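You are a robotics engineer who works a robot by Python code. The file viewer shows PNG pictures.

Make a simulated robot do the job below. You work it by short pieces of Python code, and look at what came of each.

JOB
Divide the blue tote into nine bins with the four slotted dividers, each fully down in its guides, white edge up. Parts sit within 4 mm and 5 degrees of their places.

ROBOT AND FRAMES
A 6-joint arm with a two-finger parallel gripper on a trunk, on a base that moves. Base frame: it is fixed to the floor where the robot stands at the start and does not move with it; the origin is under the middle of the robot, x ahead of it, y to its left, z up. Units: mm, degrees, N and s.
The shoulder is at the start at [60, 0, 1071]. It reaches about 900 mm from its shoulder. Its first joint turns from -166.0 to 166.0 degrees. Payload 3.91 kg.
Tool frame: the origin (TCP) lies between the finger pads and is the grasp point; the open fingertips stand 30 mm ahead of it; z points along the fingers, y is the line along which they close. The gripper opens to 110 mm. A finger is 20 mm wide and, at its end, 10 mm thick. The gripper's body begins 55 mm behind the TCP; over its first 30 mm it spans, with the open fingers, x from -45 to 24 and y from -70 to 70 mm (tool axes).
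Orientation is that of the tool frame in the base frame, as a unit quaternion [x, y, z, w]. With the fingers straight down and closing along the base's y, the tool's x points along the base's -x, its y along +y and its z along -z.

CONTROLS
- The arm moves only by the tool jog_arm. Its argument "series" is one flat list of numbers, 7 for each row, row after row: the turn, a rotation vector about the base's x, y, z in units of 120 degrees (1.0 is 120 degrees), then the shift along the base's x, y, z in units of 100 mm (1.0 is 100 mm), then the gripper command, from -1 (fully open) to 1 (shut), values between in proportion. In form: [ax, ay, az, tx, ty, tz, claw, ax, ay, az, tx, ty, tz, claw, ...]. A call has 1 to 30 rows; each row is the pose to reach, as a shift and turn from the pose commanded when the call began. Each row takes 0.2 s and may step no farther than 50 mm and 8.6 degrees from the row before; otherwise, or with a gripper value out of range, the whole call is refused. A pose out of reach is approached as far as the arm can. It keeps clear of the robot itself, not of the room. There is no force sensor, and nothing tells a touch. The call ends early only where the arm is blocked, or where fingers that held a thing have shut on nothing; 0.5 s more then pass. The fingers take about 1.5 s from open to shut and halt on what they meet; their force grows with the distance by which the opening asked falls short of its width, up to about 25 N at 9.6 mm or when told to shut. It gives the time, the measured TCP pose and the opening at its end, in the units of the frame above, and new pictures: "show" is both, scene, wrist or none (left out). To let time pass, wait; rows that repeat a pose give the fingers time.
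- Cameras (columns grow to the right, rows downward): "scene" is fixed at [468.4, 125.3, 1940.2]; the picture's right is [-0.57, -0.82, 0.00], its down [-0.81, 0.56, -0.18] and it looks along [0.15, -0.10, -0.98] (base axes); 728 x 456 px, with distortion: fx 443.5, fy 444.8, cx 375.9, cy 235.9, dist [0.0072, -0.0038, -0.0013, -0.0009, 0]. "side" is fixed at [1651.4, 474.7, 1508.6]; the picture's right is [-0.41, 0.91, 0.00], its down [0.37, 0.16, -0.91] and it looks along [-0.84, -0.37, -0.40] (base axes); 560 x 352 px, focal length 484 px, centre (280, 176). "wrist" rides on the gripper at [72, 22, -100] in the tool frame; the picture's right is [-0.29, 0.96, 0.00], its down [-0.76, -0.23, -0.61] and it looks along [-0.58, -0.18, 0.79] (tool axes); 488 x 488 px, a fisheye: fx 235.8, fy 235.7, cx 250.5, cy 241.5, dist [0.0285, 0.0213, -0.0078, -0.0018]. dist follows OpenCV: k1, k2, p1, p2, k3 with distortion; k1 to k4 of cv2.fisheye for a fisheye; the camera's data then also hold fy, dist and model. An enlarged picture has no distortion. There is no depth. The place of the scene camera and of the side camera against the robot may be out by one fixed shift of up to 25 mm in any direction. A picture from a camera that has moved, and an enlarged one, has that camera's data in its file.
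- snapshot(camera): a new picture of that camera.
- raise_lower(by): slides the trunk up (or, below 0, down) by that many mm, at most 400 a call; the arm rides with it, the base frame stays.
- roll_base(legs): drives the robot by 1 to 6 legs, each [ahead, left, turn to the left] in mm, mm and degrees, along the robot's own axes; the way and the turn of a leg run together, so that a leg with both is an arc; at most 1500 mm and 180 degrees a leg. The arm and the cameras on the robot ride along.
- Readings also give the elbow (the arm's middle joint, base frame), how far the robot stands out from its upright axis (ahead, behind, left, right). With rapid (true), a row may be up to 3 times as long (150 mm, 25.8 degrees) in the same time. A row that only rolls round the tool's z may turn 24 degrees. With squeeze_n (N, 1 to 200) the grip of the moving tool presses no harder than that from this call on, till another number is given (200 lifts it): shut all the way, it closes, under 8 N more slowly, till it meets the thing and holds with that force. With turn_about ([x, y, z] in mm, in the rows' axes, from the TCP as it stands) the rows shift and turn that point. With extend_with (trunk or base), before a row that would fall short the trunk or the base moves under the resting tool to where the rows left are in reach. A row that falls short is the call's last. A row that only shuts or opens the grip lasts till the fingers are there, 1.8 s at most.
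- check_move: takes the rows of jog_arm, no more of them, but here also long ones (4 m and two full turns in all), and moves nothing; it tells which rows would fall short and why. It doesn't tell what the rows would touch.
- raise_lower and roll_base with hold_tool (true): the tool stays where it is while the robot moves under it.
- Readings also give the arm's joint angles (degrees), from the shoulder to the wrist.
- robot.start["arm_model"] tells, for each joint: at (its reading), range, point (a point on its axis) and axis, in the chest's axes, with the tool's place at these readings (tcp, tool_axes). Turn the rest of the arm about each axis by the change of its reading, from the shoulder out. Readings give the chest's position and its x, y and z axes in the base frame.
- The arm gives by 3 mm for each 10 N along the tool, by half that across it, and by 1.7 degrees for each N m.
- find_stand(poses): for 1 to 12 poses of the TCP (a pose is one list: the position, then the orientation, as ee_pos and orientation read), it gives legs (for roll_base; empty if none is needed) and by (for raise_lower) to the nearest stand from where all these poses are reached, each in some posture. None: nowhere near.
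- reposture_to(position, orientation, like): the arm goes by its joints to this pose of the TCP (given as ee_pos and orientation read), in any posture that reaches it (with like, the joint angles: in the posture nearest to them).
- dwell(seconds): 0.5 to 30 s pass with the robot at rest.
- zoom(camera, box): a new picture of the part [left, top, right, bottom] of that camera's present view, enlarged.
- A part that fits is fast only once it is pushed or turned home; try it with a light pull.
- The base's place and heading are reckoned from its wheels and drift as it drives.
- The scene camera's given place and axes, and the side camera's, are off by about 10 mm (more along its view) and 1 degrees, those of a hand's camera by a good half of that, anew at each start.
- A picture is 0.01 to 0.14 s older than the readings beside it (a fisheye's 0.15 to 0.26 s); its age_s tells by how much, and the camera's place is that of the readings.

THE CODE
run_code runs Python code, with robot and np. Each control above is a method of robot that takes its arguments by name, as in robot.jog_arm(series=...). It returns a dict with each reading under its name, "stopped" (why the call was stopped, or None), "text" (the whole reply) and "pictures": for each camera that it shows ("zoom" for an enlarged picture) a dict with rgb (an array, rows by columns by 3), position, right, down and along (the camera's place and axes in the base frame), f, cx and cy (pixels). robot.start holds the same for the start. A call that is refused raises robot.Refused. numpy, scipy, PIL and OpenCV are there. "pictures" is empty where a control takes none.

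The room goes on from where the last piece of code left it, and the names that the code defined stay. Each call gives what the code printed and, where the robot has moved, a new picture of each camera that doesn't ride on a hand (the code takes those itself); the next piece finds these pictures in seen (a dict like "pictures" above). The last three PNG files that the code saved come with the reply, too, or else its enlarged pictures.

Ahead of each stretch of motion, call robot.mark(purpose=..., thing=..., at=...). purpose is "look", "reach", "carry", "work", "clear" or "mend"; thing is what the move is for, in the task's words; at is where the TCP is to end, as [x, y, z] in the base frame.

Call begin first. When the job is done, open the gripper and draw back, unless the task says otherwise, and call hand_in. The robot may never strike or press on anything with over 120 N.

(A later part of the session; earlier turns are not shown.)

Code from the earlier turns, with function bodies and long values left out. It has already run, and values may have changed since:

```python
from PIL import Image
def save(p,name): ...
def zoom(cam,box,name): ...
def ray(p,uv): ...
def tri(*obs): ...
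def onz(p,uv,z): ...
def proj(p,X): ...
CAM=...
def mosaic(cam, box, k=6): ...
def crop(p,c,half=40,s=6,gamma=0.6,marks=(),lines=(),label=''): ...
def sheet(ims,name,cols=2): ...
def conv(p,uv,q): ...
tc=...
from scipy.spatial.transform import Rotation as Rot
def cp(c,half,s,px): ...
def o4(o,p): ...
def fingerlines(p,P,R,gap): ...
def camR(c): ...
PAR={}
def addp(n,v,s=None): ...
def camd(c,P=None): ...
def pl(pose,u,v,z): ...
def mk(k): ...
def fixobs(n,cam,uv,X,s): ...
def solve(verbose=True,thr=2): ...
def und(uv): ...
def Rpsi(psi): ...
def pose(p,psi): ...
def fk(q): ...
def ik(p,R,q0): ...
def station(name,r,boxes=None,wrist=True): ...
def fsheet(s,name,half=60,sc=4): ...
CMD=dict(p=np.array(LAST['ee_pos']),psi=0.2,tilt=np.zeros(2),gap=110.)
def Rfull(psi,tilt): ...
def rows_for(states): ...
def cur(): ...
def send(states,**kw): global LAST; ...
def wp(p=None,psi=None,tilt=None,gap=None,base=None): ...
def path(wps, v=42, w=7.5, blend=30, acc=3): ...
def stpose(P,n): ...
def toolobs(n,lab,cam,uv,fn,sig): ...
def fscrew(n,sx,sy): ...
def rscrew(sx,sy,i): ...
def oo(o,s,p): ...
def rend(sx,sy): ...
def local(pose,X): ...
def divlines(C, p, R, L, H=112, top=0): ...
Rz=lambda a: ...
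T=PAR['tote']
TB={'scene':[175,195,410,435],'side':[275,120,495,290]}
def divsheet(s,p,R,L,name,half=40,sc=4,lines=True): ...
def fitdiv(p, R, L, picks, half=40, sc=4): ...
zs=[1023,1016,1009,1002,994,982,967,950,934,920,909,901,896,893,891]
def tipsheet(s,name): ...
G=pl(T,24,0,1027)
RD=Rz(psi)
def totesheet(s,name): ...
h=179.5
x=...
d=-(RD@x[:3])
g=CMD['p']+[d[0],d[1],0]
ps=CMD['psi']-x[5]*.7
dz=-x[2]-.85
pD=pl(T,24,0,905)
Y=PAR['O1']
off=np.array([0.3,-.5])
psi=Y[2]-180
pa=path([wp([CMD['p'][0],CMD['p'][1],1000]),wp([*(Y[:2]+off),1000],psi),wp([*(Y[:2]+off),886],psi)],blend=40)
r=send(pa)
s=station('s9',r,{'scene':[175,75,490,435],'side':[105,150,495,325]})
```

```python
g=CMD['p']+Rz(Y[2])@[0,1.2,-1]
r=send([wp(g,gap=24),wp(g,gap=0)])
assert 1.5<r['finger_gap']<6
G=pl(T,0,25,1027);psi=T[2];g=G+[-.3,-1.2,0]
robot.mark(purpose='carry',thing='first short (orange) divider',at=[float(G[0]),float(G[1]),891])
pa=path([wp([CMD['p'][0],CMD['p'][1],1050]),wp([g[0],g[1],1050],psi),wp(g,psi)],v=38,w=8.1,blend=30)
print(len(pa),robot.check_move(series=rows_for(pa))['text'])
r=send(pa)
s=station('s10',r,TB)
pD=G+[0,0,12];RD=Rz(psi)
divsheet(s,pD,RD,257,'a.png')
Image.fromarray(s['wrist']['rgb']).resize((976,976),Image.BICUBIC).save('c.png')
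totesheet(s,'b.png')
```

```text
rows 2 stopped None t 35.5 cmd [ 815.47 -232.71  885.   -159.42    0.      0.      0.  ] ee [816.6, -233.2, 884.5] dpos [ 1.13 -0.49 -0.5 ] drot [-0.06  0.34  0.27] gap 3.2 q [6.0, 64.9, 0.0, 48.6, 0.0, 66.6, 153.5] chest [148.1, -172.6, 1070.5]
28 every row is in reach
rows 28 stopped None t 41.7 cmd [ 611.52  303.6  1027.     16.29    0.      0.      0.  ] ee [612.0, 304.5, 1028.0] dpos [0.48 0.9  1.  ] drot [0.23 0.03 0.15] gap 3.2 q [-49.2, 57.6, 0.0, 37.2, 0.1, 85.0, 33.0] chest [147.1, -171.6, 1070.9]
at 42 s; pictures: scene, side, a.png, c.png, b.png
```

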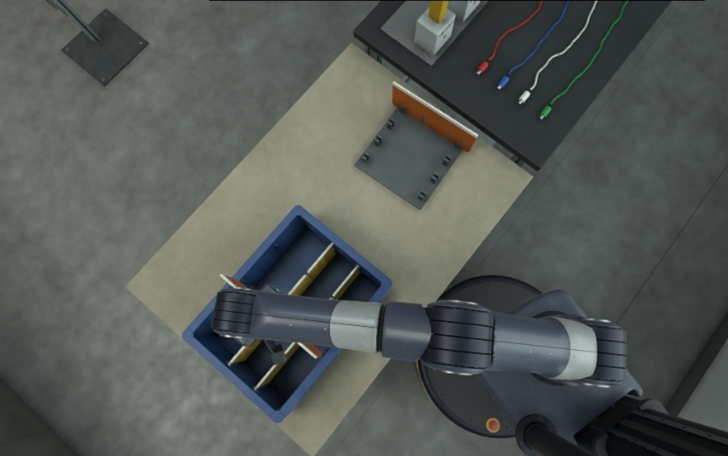

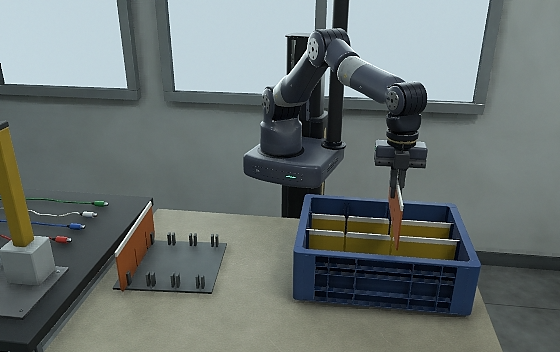

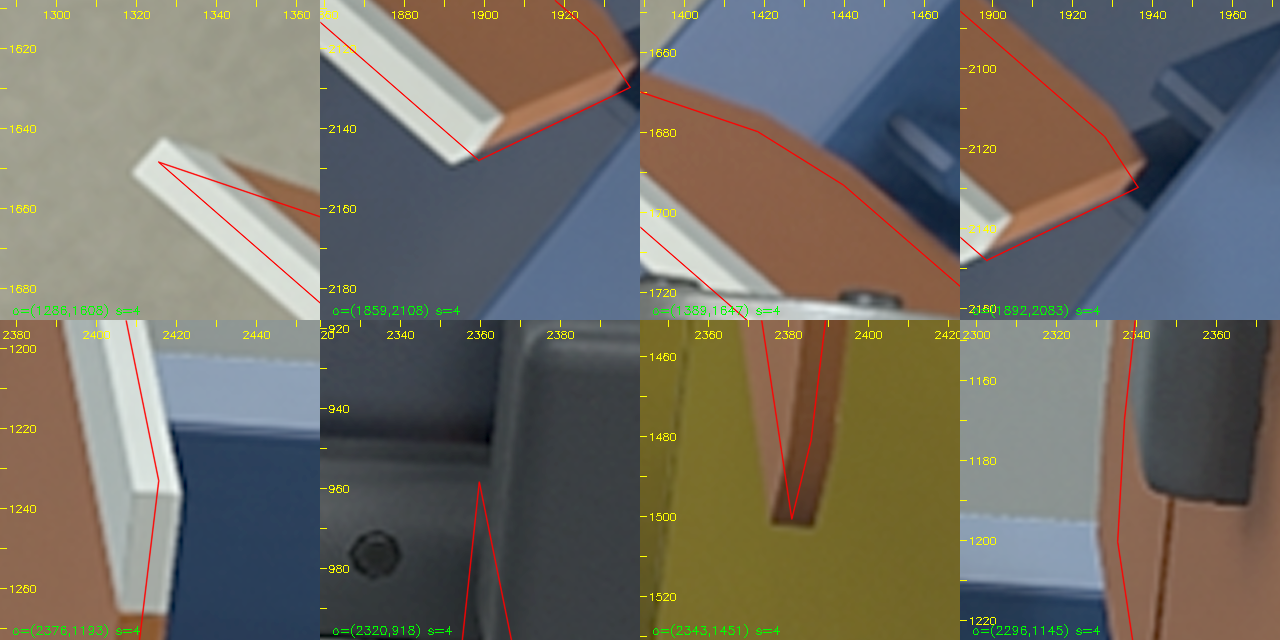

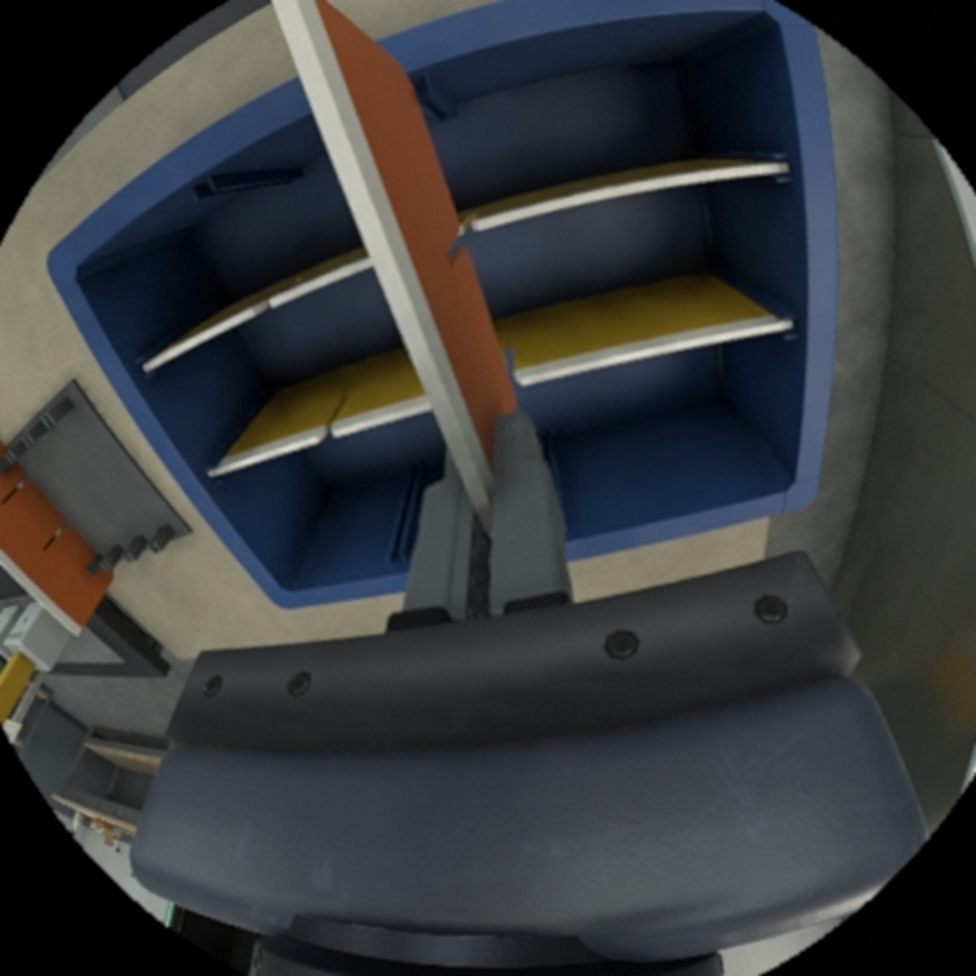

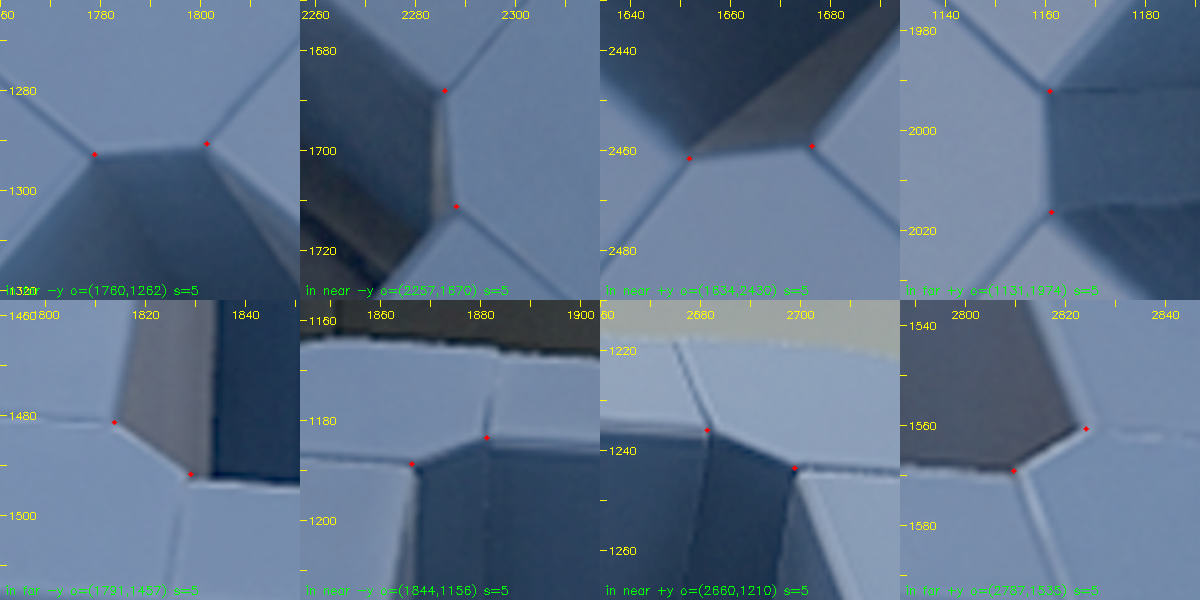

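```python
h=128.5
x=fitdiv(pD,RD,257,[('scene',0,(148,154.5),(h,0,0)),('scene',1,(145.5,148),(-h,0,0)),('scene',2,(120,112),(h,-1.9,-100)),('scene',2,(206,165),(h-6,-1.9,-112)),('scene',3,(186,160),(-h,-1.9,-100)),('scene',3,(152,108),(-h+6,-1.9,-112)),
('side',0,(157,172),(h,0,0)),('side',2,(153,206),(h-6,0,-112))])
assert np.abs(x[:3]).max()<2.5 and np.abs(x[3:]).max()<.6
def midoff(x): return x[:3]+Rot.from_rotvec(np.radians(x[3:])).apply([0,0,-80])-[0,0,-80]
d=-(RD@midoff(x));g=CMD['p']+[d[0],d[1],0];ps=CMD['psi']-x[5]*.7
dz=-x[2]-.85
zo=[1023,1016,1009,1003,997,990,980,967,953,939,925,912,902,896,893,890.5]
pa=[wp([g[0],g[1],z+dz],ps) for z in zo]
r=send(pa)
s=station('s11',r,TB)
pD=pl(T,0,25,905)
divsheet(s,pD,RD,257,'a.png')
Image.fromarray(s['wrist']['rgb']).resize((976,976),Image.BICUBIC).save('c.png')
```

```text
offset (local) [ 1.32 -0.11  0.03  0.03  0.15  0.11] rms 0.4398671147577918 max 0.9699434522508454
(128.5, 0, 0) [ 1.32  0.13 -0.3 ]
(-128.5, 0, 0) [ 1.32 -0.35  0.35]
(128.5, 0, -112) [ 1.03  0.2  -0.3 ]
(-128.5, 0, -112) [ 1.03 -0.28  0.35]
rows 16 stopped None t 45.3 cmd [610.43 303.35 889.62  16.22   0.     0.     0.  ] ee [611.1, 303.7, 891.7] dpos [0.67 0.35 2.08] drot [ 0.26 -0.19  0.22] gap 3.2 q [-49.4, 66.0, 0.0, 45.0, 0.0, 68.7, 33.2] chest [146.8, -172.0, 1071.0]
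at 45 s; pictures: scene, side, a.png, c.png
```

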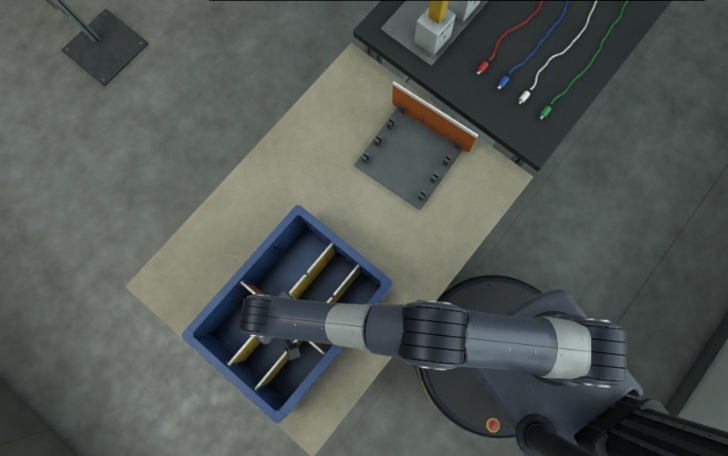

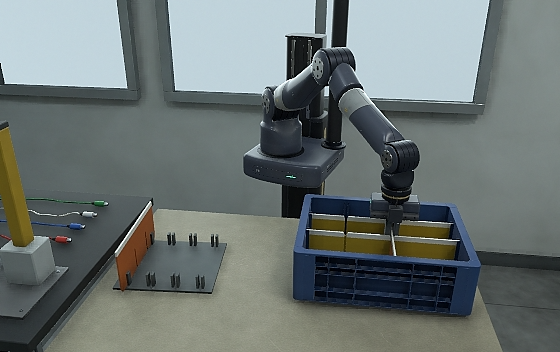

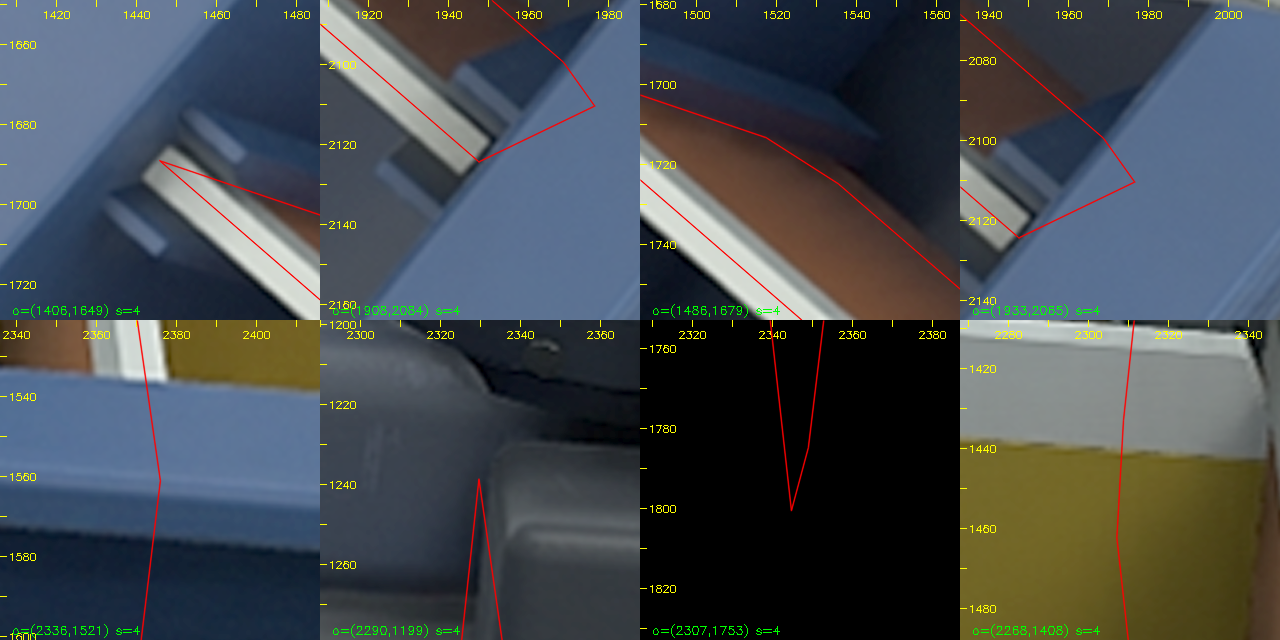

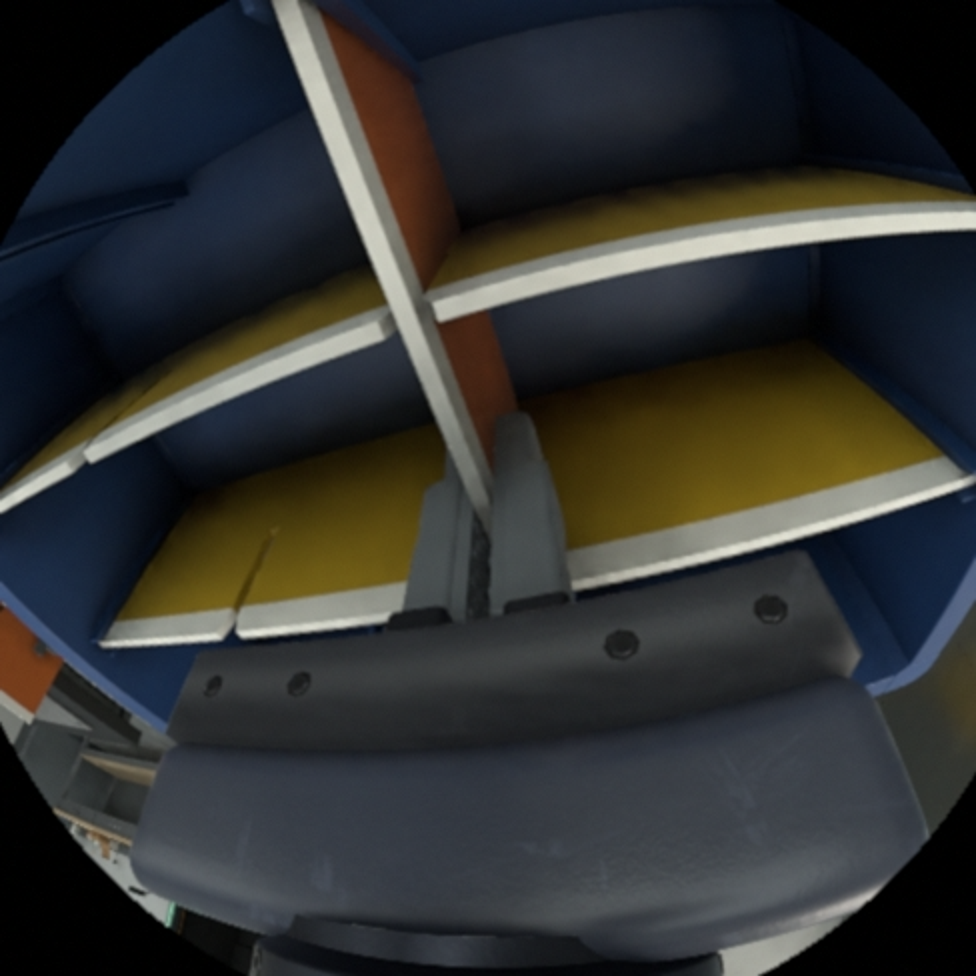

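```python
Y=PAR['O2']
robot.mark(purpose='clear',thing='first short (orange) divider',at=[float(CMD['p'][0]),float(CMD['p'][1]),892])
r=send([wp(gap=36)])
robot.mark(purpose='reach',thing='second short (orange) divider',at=[float(Y[0]),float(Y[1]),885])
off=np.array([-0.3,0]);psi=Y[2]-.15
pa=path([wp([CMD['p'][0],CMD['p'][1],1000]),wp([*(Y[:2]+off),1000],psi),wp([*(Y[:2]+off),885],psi)],blend=40)
r=send(pa)
s=station('s12',r,{'scene':[175,60,490,435],'side':[90,150,495,325]})
tipsheet(s,'a.png')
Image.fromarray(s['wrist']['rgb']).resize((976,976),Image.BICUBIC).save('b.png')
print(local(Y,s['P']))
sheet([crop(s[c],proj(camd(c),pl(T,u,v,903)),40,4,.8,marks=[proj(camd(c),pl(T,u,v,905)),proj(camd(c),pl(T,u+2,v,897))]) for c in CAM for u in(24,-58) for v in(-85,25)],'c.png',4)
```

```text
rows 1 stopped None t 46.1 cmd [610.43 303.35 889.62  16.22   0.     0.    36.  ] ee [610.3, 305.2, 889.5] dpos [-0.13  1.85 -0.12] drot [ 0.15 -0.21  0.22] gap 36.3 q [-49.4, 66.2, 0.0, 45.0, -0.1, 68.5, 33.3] chest [147.1, -171.6, 1070.9]
rows 22 stopped None t 51.1 cmd [ 836.37 -289.5   885.     20.47    0.      0.     36.  ] ee [836.6, -286.6, 885.4] dpos [0.23 2.9  0.4 ] drot [ 0.32  0.17 -0.07] gap 36.3 q [10.7, 69.7, 0.0, 38.6, 0.2, 71.7, -31.0] chest [147.1, -172.6, 1070.2]
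[  0.96   2.74 885.4 ]
at 51 s; pictures: scene, side, a.png, b.png, c.png
```

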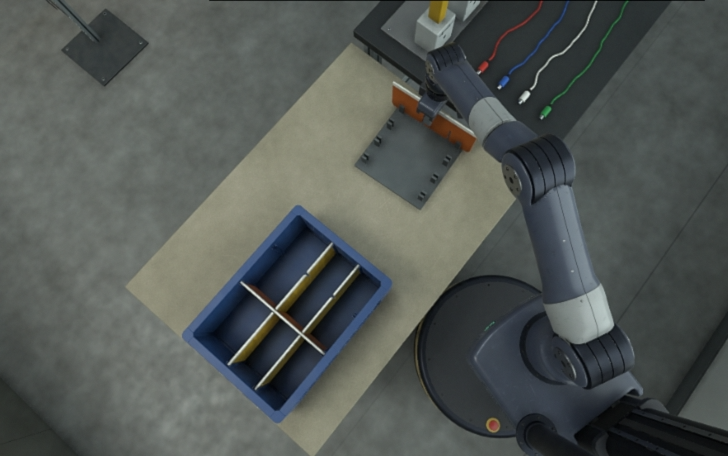

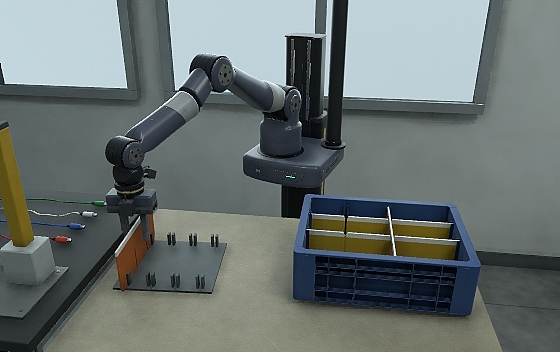

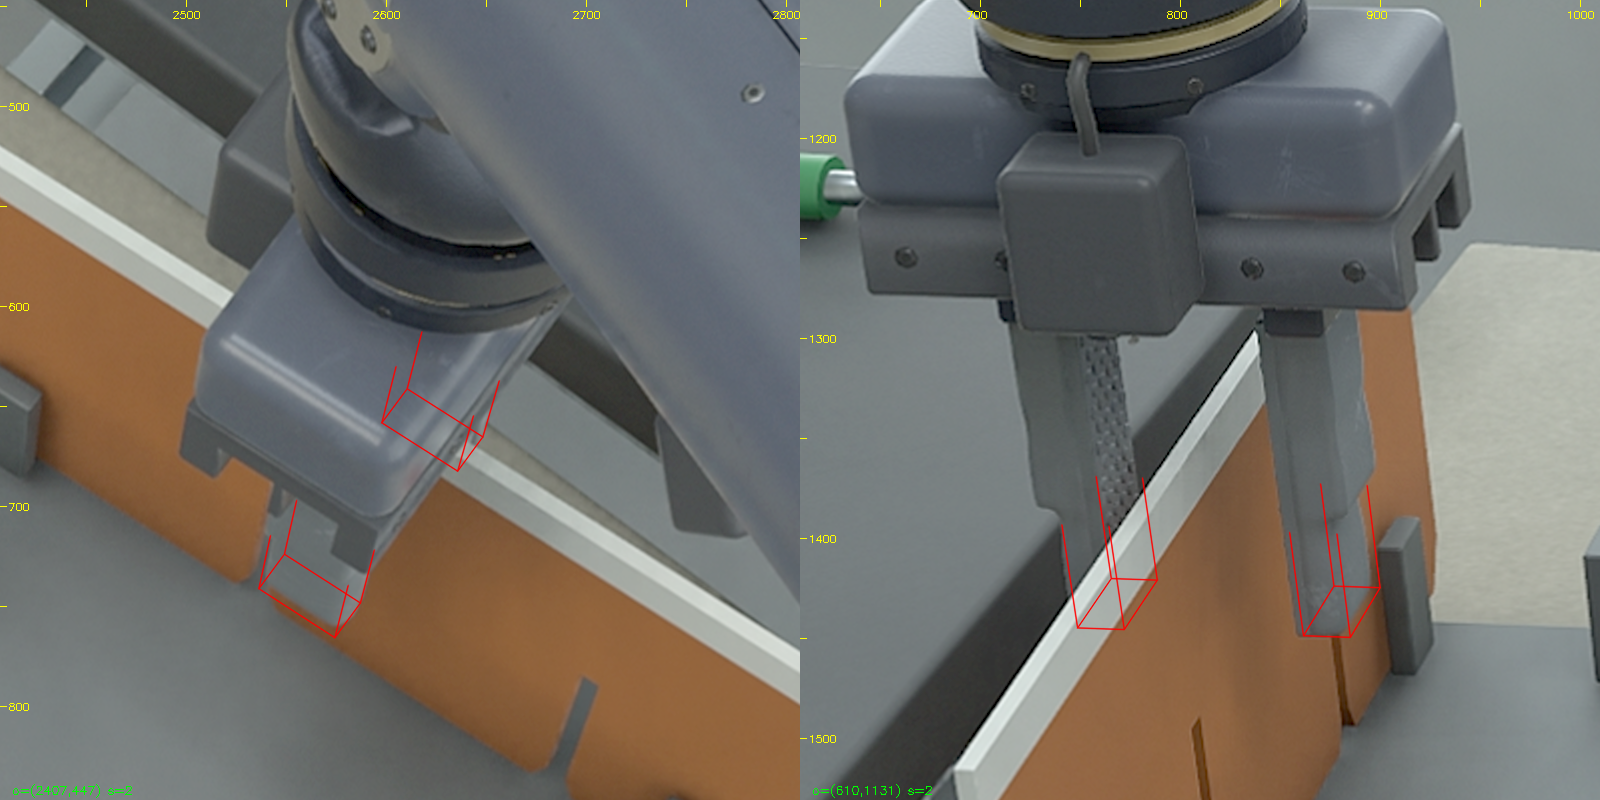

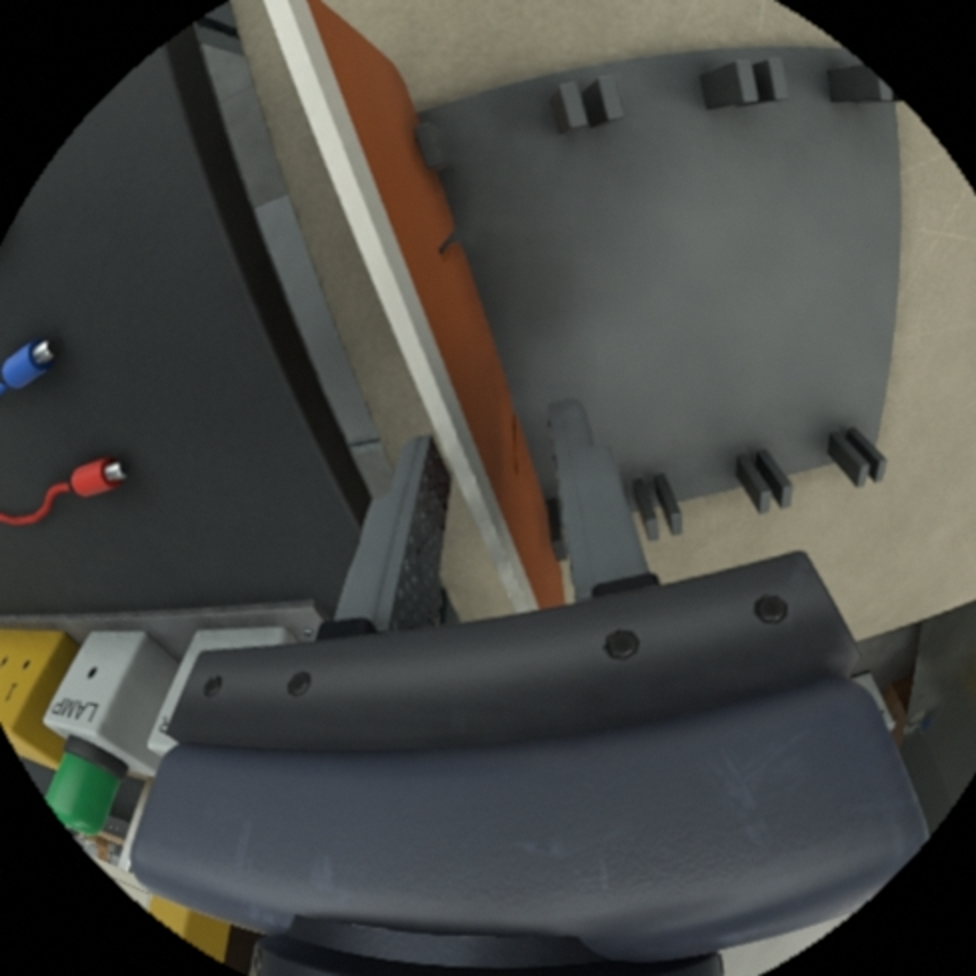

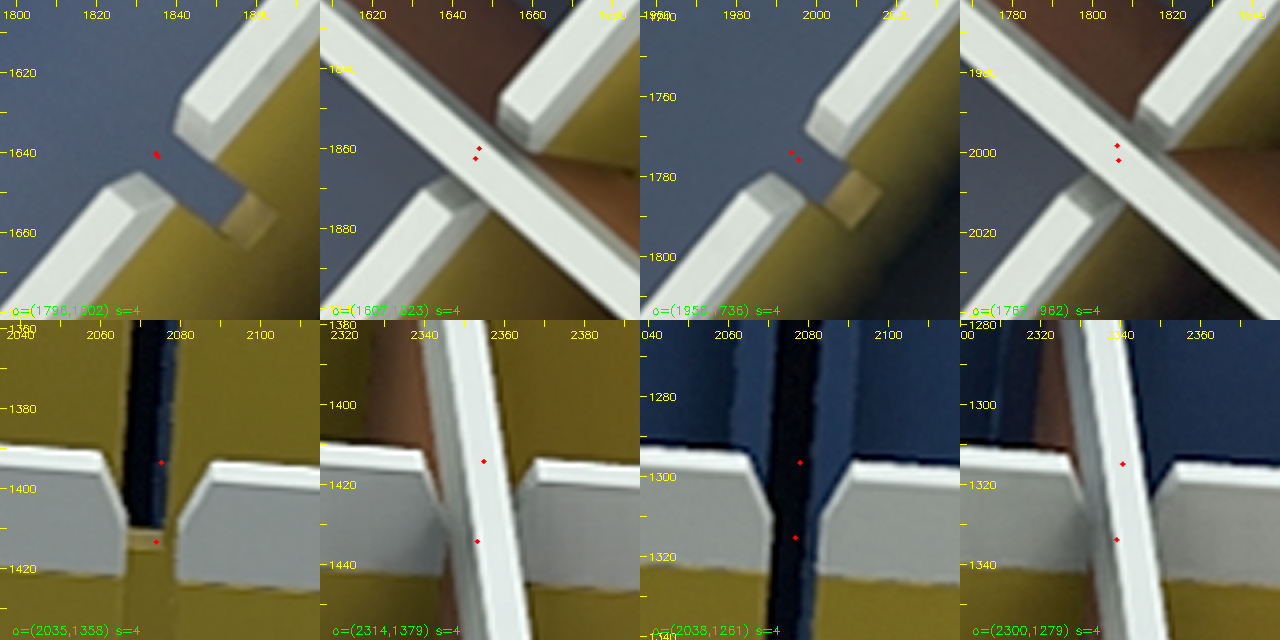

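```python
g=CMD['p']+Rz(Y[2])@[0,-1.7,0]
r=send([wp(g,gap=24),wp(g,gap=0)])
assert 1.5<r['finger_gap']<6
G=pl(T,0,-85,1027);psi=T[2];g=G+[-.3,-1.0,0]
robot.mark(purpose='carry',thing='second short (orange) divider',at=[float(G[0]),float(G[1]),891])
pa=path([wp([CMD['p'][0],CMD['p'][1],1048]),wp([g[0],g[1],1048],psi-.1),wp(g,psi-.1)],v=38,w=8.1,blend=90)
r=send(pa)
s=station('s13',r,TB)
pD=G+[0,0,12];RD=Rz(psi)
divsheet(s,pD,RD,257,'a.png')
Image.fromarray(s['wrist']['rgb']).resize((976,976),Image.BICUBIC).save('c.png')
totesheet(s,'b.png')
```

```text
rows 2 stopped None t 52.0 cmd [ 836.96 -291.09  885.     20.47    0.      0.      0.  ] ee [838.5, -289.0, 886.1] dpos [1.54 2.09 1.1 ] drot [ 0.41  0.31 -0.07] gap 3.3 q [10.9, 70.0, 0.0, 38.0, 0.2, 72.1, -31.2] chest [147.1, -172.7, 1070.2]
rows 20 stopped None t 56.5 cmd [ 642.38  198.22 1027.     16.19    0.      0.      0.  ] ee [642.3, 201.7, 1027.4] dpos [-0.08  3.48  0.4 ] drot [0.18 0.37 0.02] gap 3.3 q [-40.1, 48.3, 0.0, 54.2, 0.3, 77.5, 24.2] chest [146.3, -170.6, 1070.4]
at 56 s; pictures: scene, side, a.png, c.png, b.png
```

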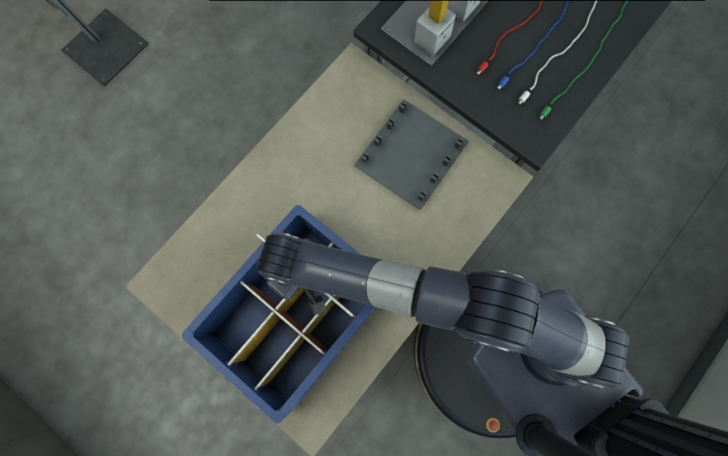

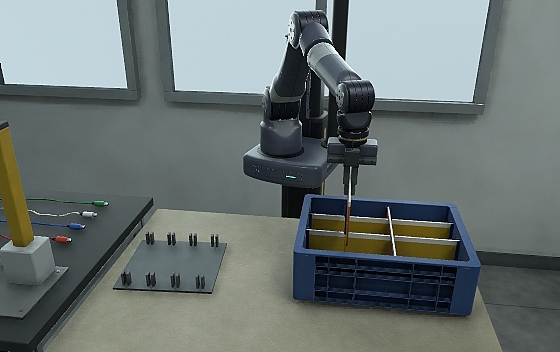

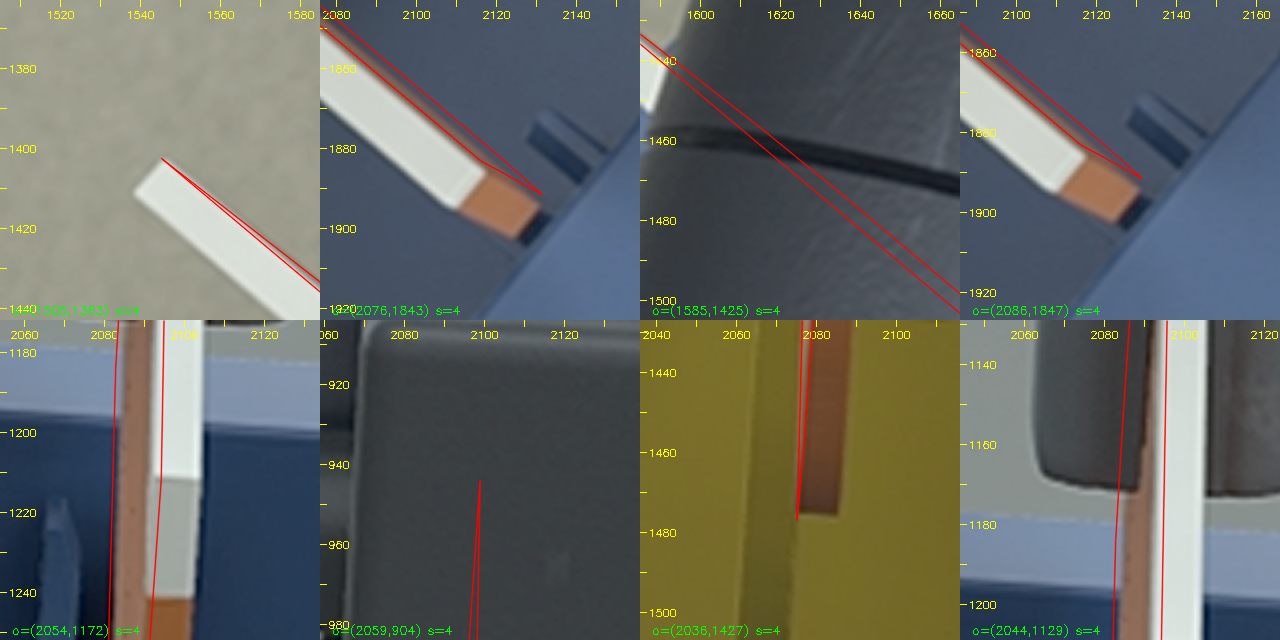

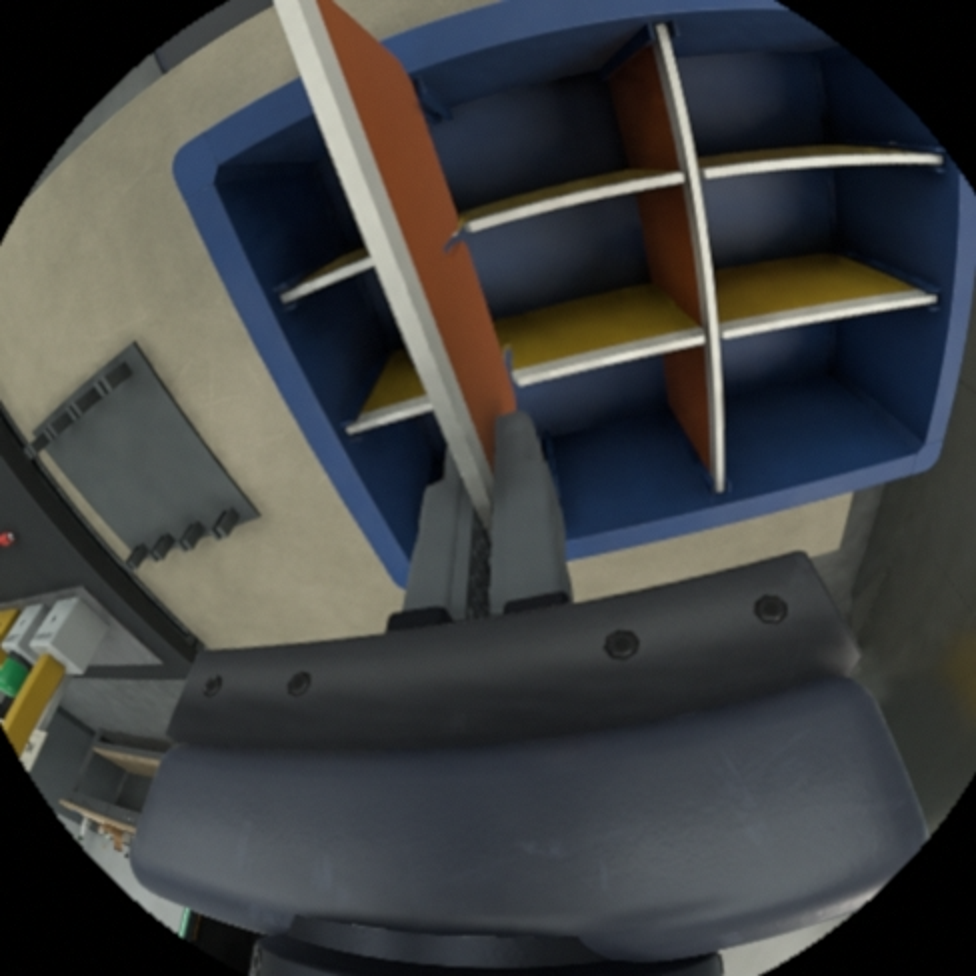

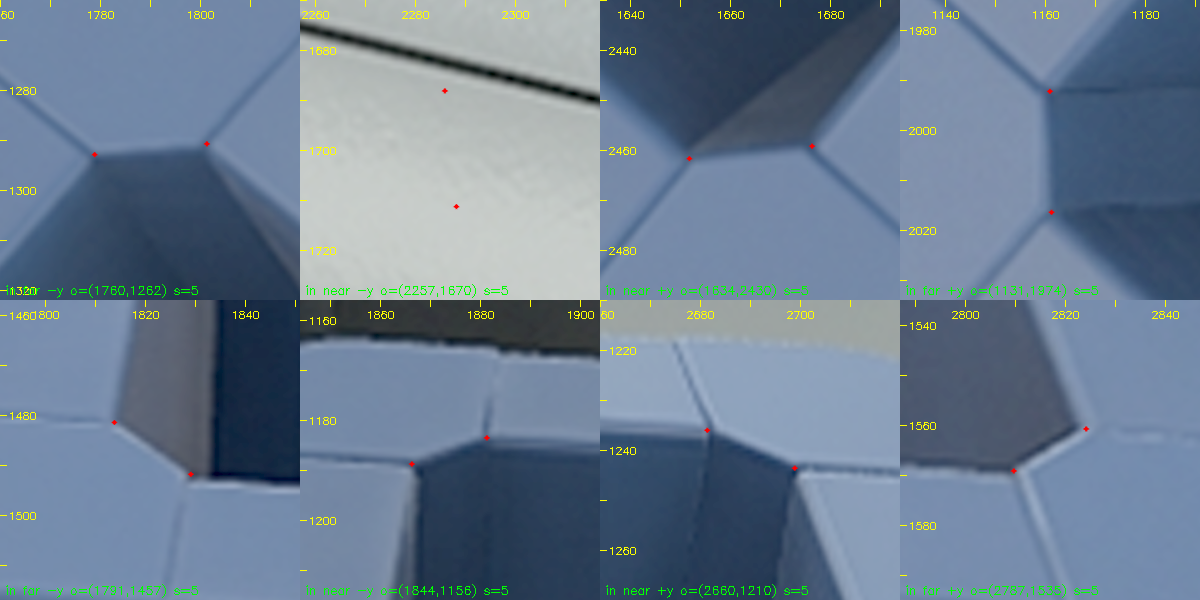

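```python
x=fitdiv(pD,RD,257,[('scene',0,(148,175.5),(h,0,0)),('scene',1,(142,187.5),(-h,0,0)),('scene',1,(209,223.5),(-h,0,-100)),('side',0,(177,157),(h,0,0)),('side',2,(177,194),(h-6,0,-112))])
assert np.abs(x[:3]).max()<3 and np.abs(x[3:]).max()<.6
d=-(RD@(midoff(x)+[0,.2,0]));g=CMD['p']+[d[0],d[1],0];ps=CMD['psi']-x[5]*.8
dz=-x[2]-.85
pa=[wp([g[0],g[1],z+dz],ps) for z in zo]
r=send(pa)
s=station('s14',r,TB)
pD=pl(T,0,-85,905)
divsheet(s,pD,RD,257,'a.png')
Image.fromarray(s['wrist']['rgb']).resize((976,976),Image.BICUBIC).save('c.png')
```

```text
offset (local) [-0.32  2.13  0.87  0.08  0.3  -0.22] rms 0.2964359619045299 max 0.6899036973618422
(128.5, 0, 0) [-0.32  1.63  0.2 ]
(-128.5, 0, 0) [-0.32  2.63  1.55]
(128.5, 0, -112) [-0.91  1.8   0.2 ]
(-128.5, 0, -112) [-0.9   2.79  1.55]
rows 16 stopped None t 59.9 cmd [643.77 196.08 888.78  16.37   0.     0.     0.  ] ee [643.2, 198.9, 892.1] dpos [-0.57  2.82  3.32] drot [-0.13  0.1  -0.04] gap 3.3 q [-39.9, 58.2, 0.0, 60.9, 0.1, 60.8, 23.7] chest [146.0, -170.7, 1070.6]
at 60 s; pictures: scene, side, a.png, c.png
```

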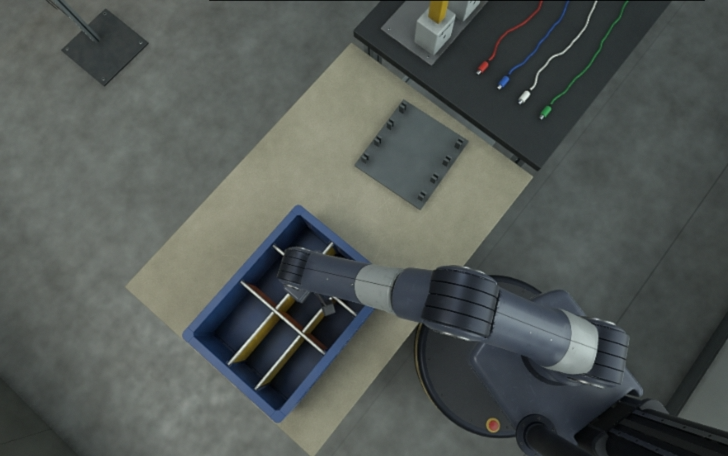

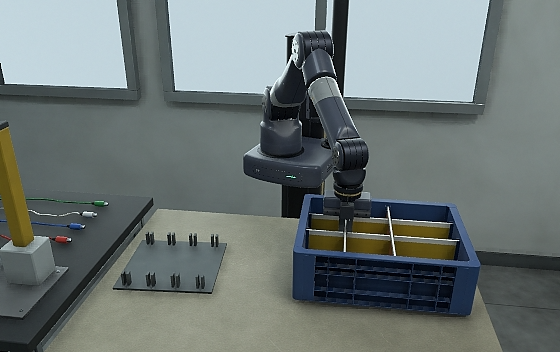

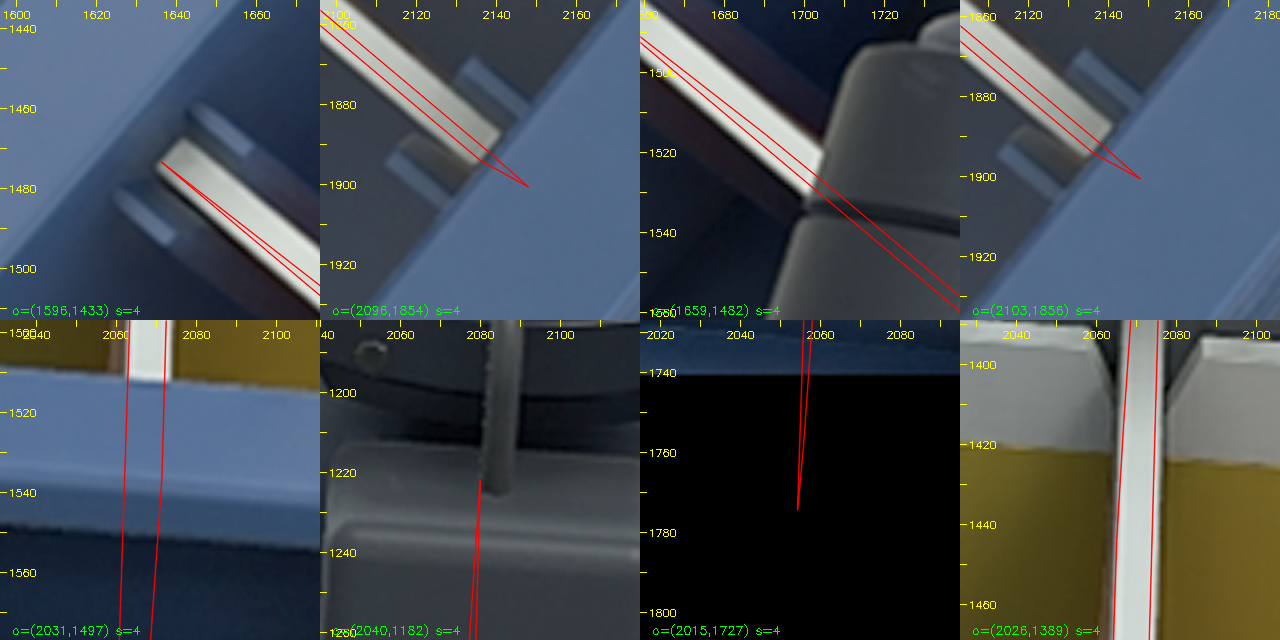

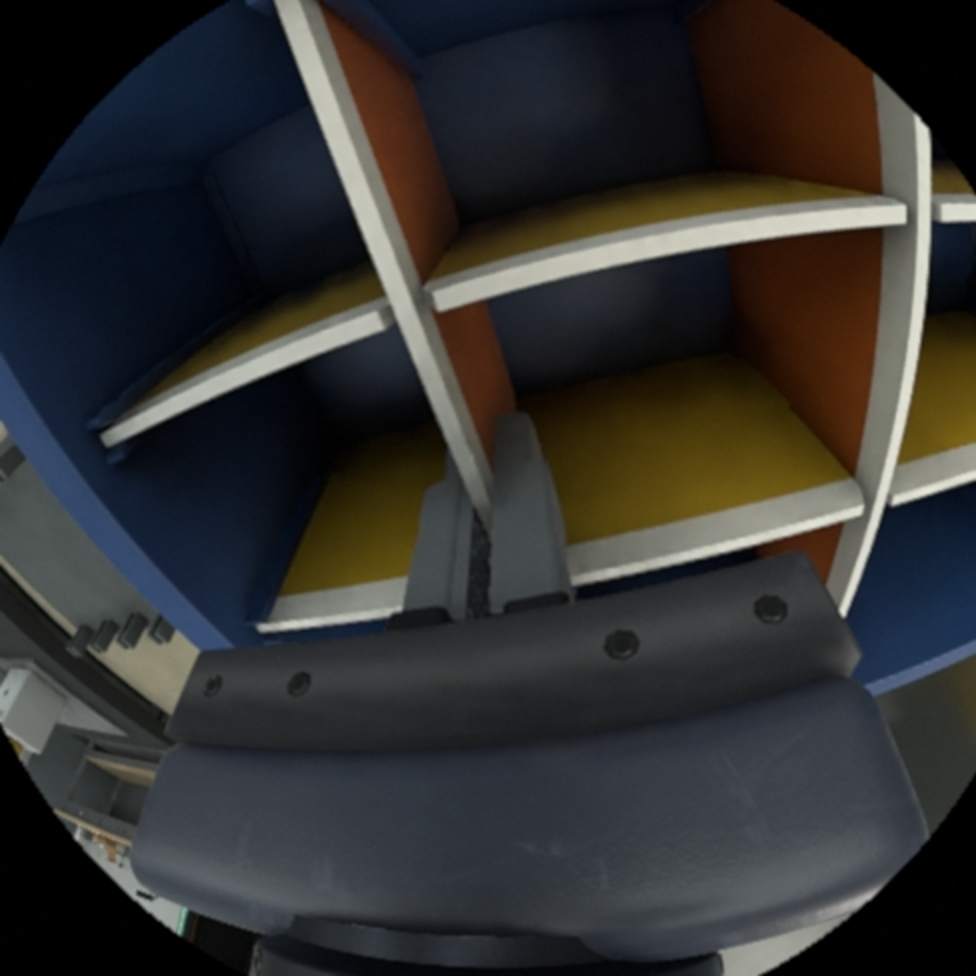

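```python
robot.mark(purpose='clear',thing='second short (orange) divider',at=[570,-30,1080])
r=send([wp(gap=36)])
r=send(path([wp([CMD['p'][0],CMD['p'][1],1020]),wp([570,-30,1080],gap=110)],blend=55))
s=station('s15',r,{'scene':[175,195,410,435],'side':[275,185,495,325]})
ends=[(u,v*179.5) for u in(24,-58) for v in(1,-1)]+[(u*128.5,v) for v in(25,-85) for u in(1,-1)]
sheet([crop(s[c],proj(camd(c),pl(T,u,v,905)),40,4,.7,marks=[proj(camd(c),pl(T,u,v,905))]) for c in CAM for u,v in ends],'a.png',4)
sheet([crop(s['scene'],proj(camd('scene'),pl(T,0,0,880)),680,1,.8)],'b.png',1)
zoom('side',[285,185,490,325],'c')
```

```text
rows 1 stopped None t 60.9 cmd [643.77 196.08 888.78  16.37   0.     0.    36.  ] ee [643.2, 198.3, 889.3] dpos [-0.57  2.22  0.52] drot [-0.13  0.1  -0.04] gap 36.2 q [-39.9, 58.4, 0.0, 61.2, 0.0, 60.4, 23.7] chest [146.4, -170.5, 1070.4]
rows 11 stopped None t 64.1 cmd [ 570.    -30.   1080.     16.37    0.      0.    110.  ] ee [571.0, -29.4, 1080.8] dpos [1.  0.6 0.8] drot [0.1  0.13 0.31] gap 110.2 q [-21.0, 18.1, 0.0, 91.2, 0.0, 70.8, 4.7] chest [146.9, -171.9, 1071.6]
c (352, 560, 3) {'position': array([1651.4,  474.6, 1508.6]), 'right': array([-0.41,  0.91,  0.  ]), 'down': array([ 0.37,  0.16, -0.91]), 'along': array([-0.84, -0.37, -0.4 ]), 'f': 1215.8, 'cx': 9.7, 'cy': -22.6, 'age_s': 0.034}
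at 64 s; pictures: scene, side, a.png, b.png, c.png
```

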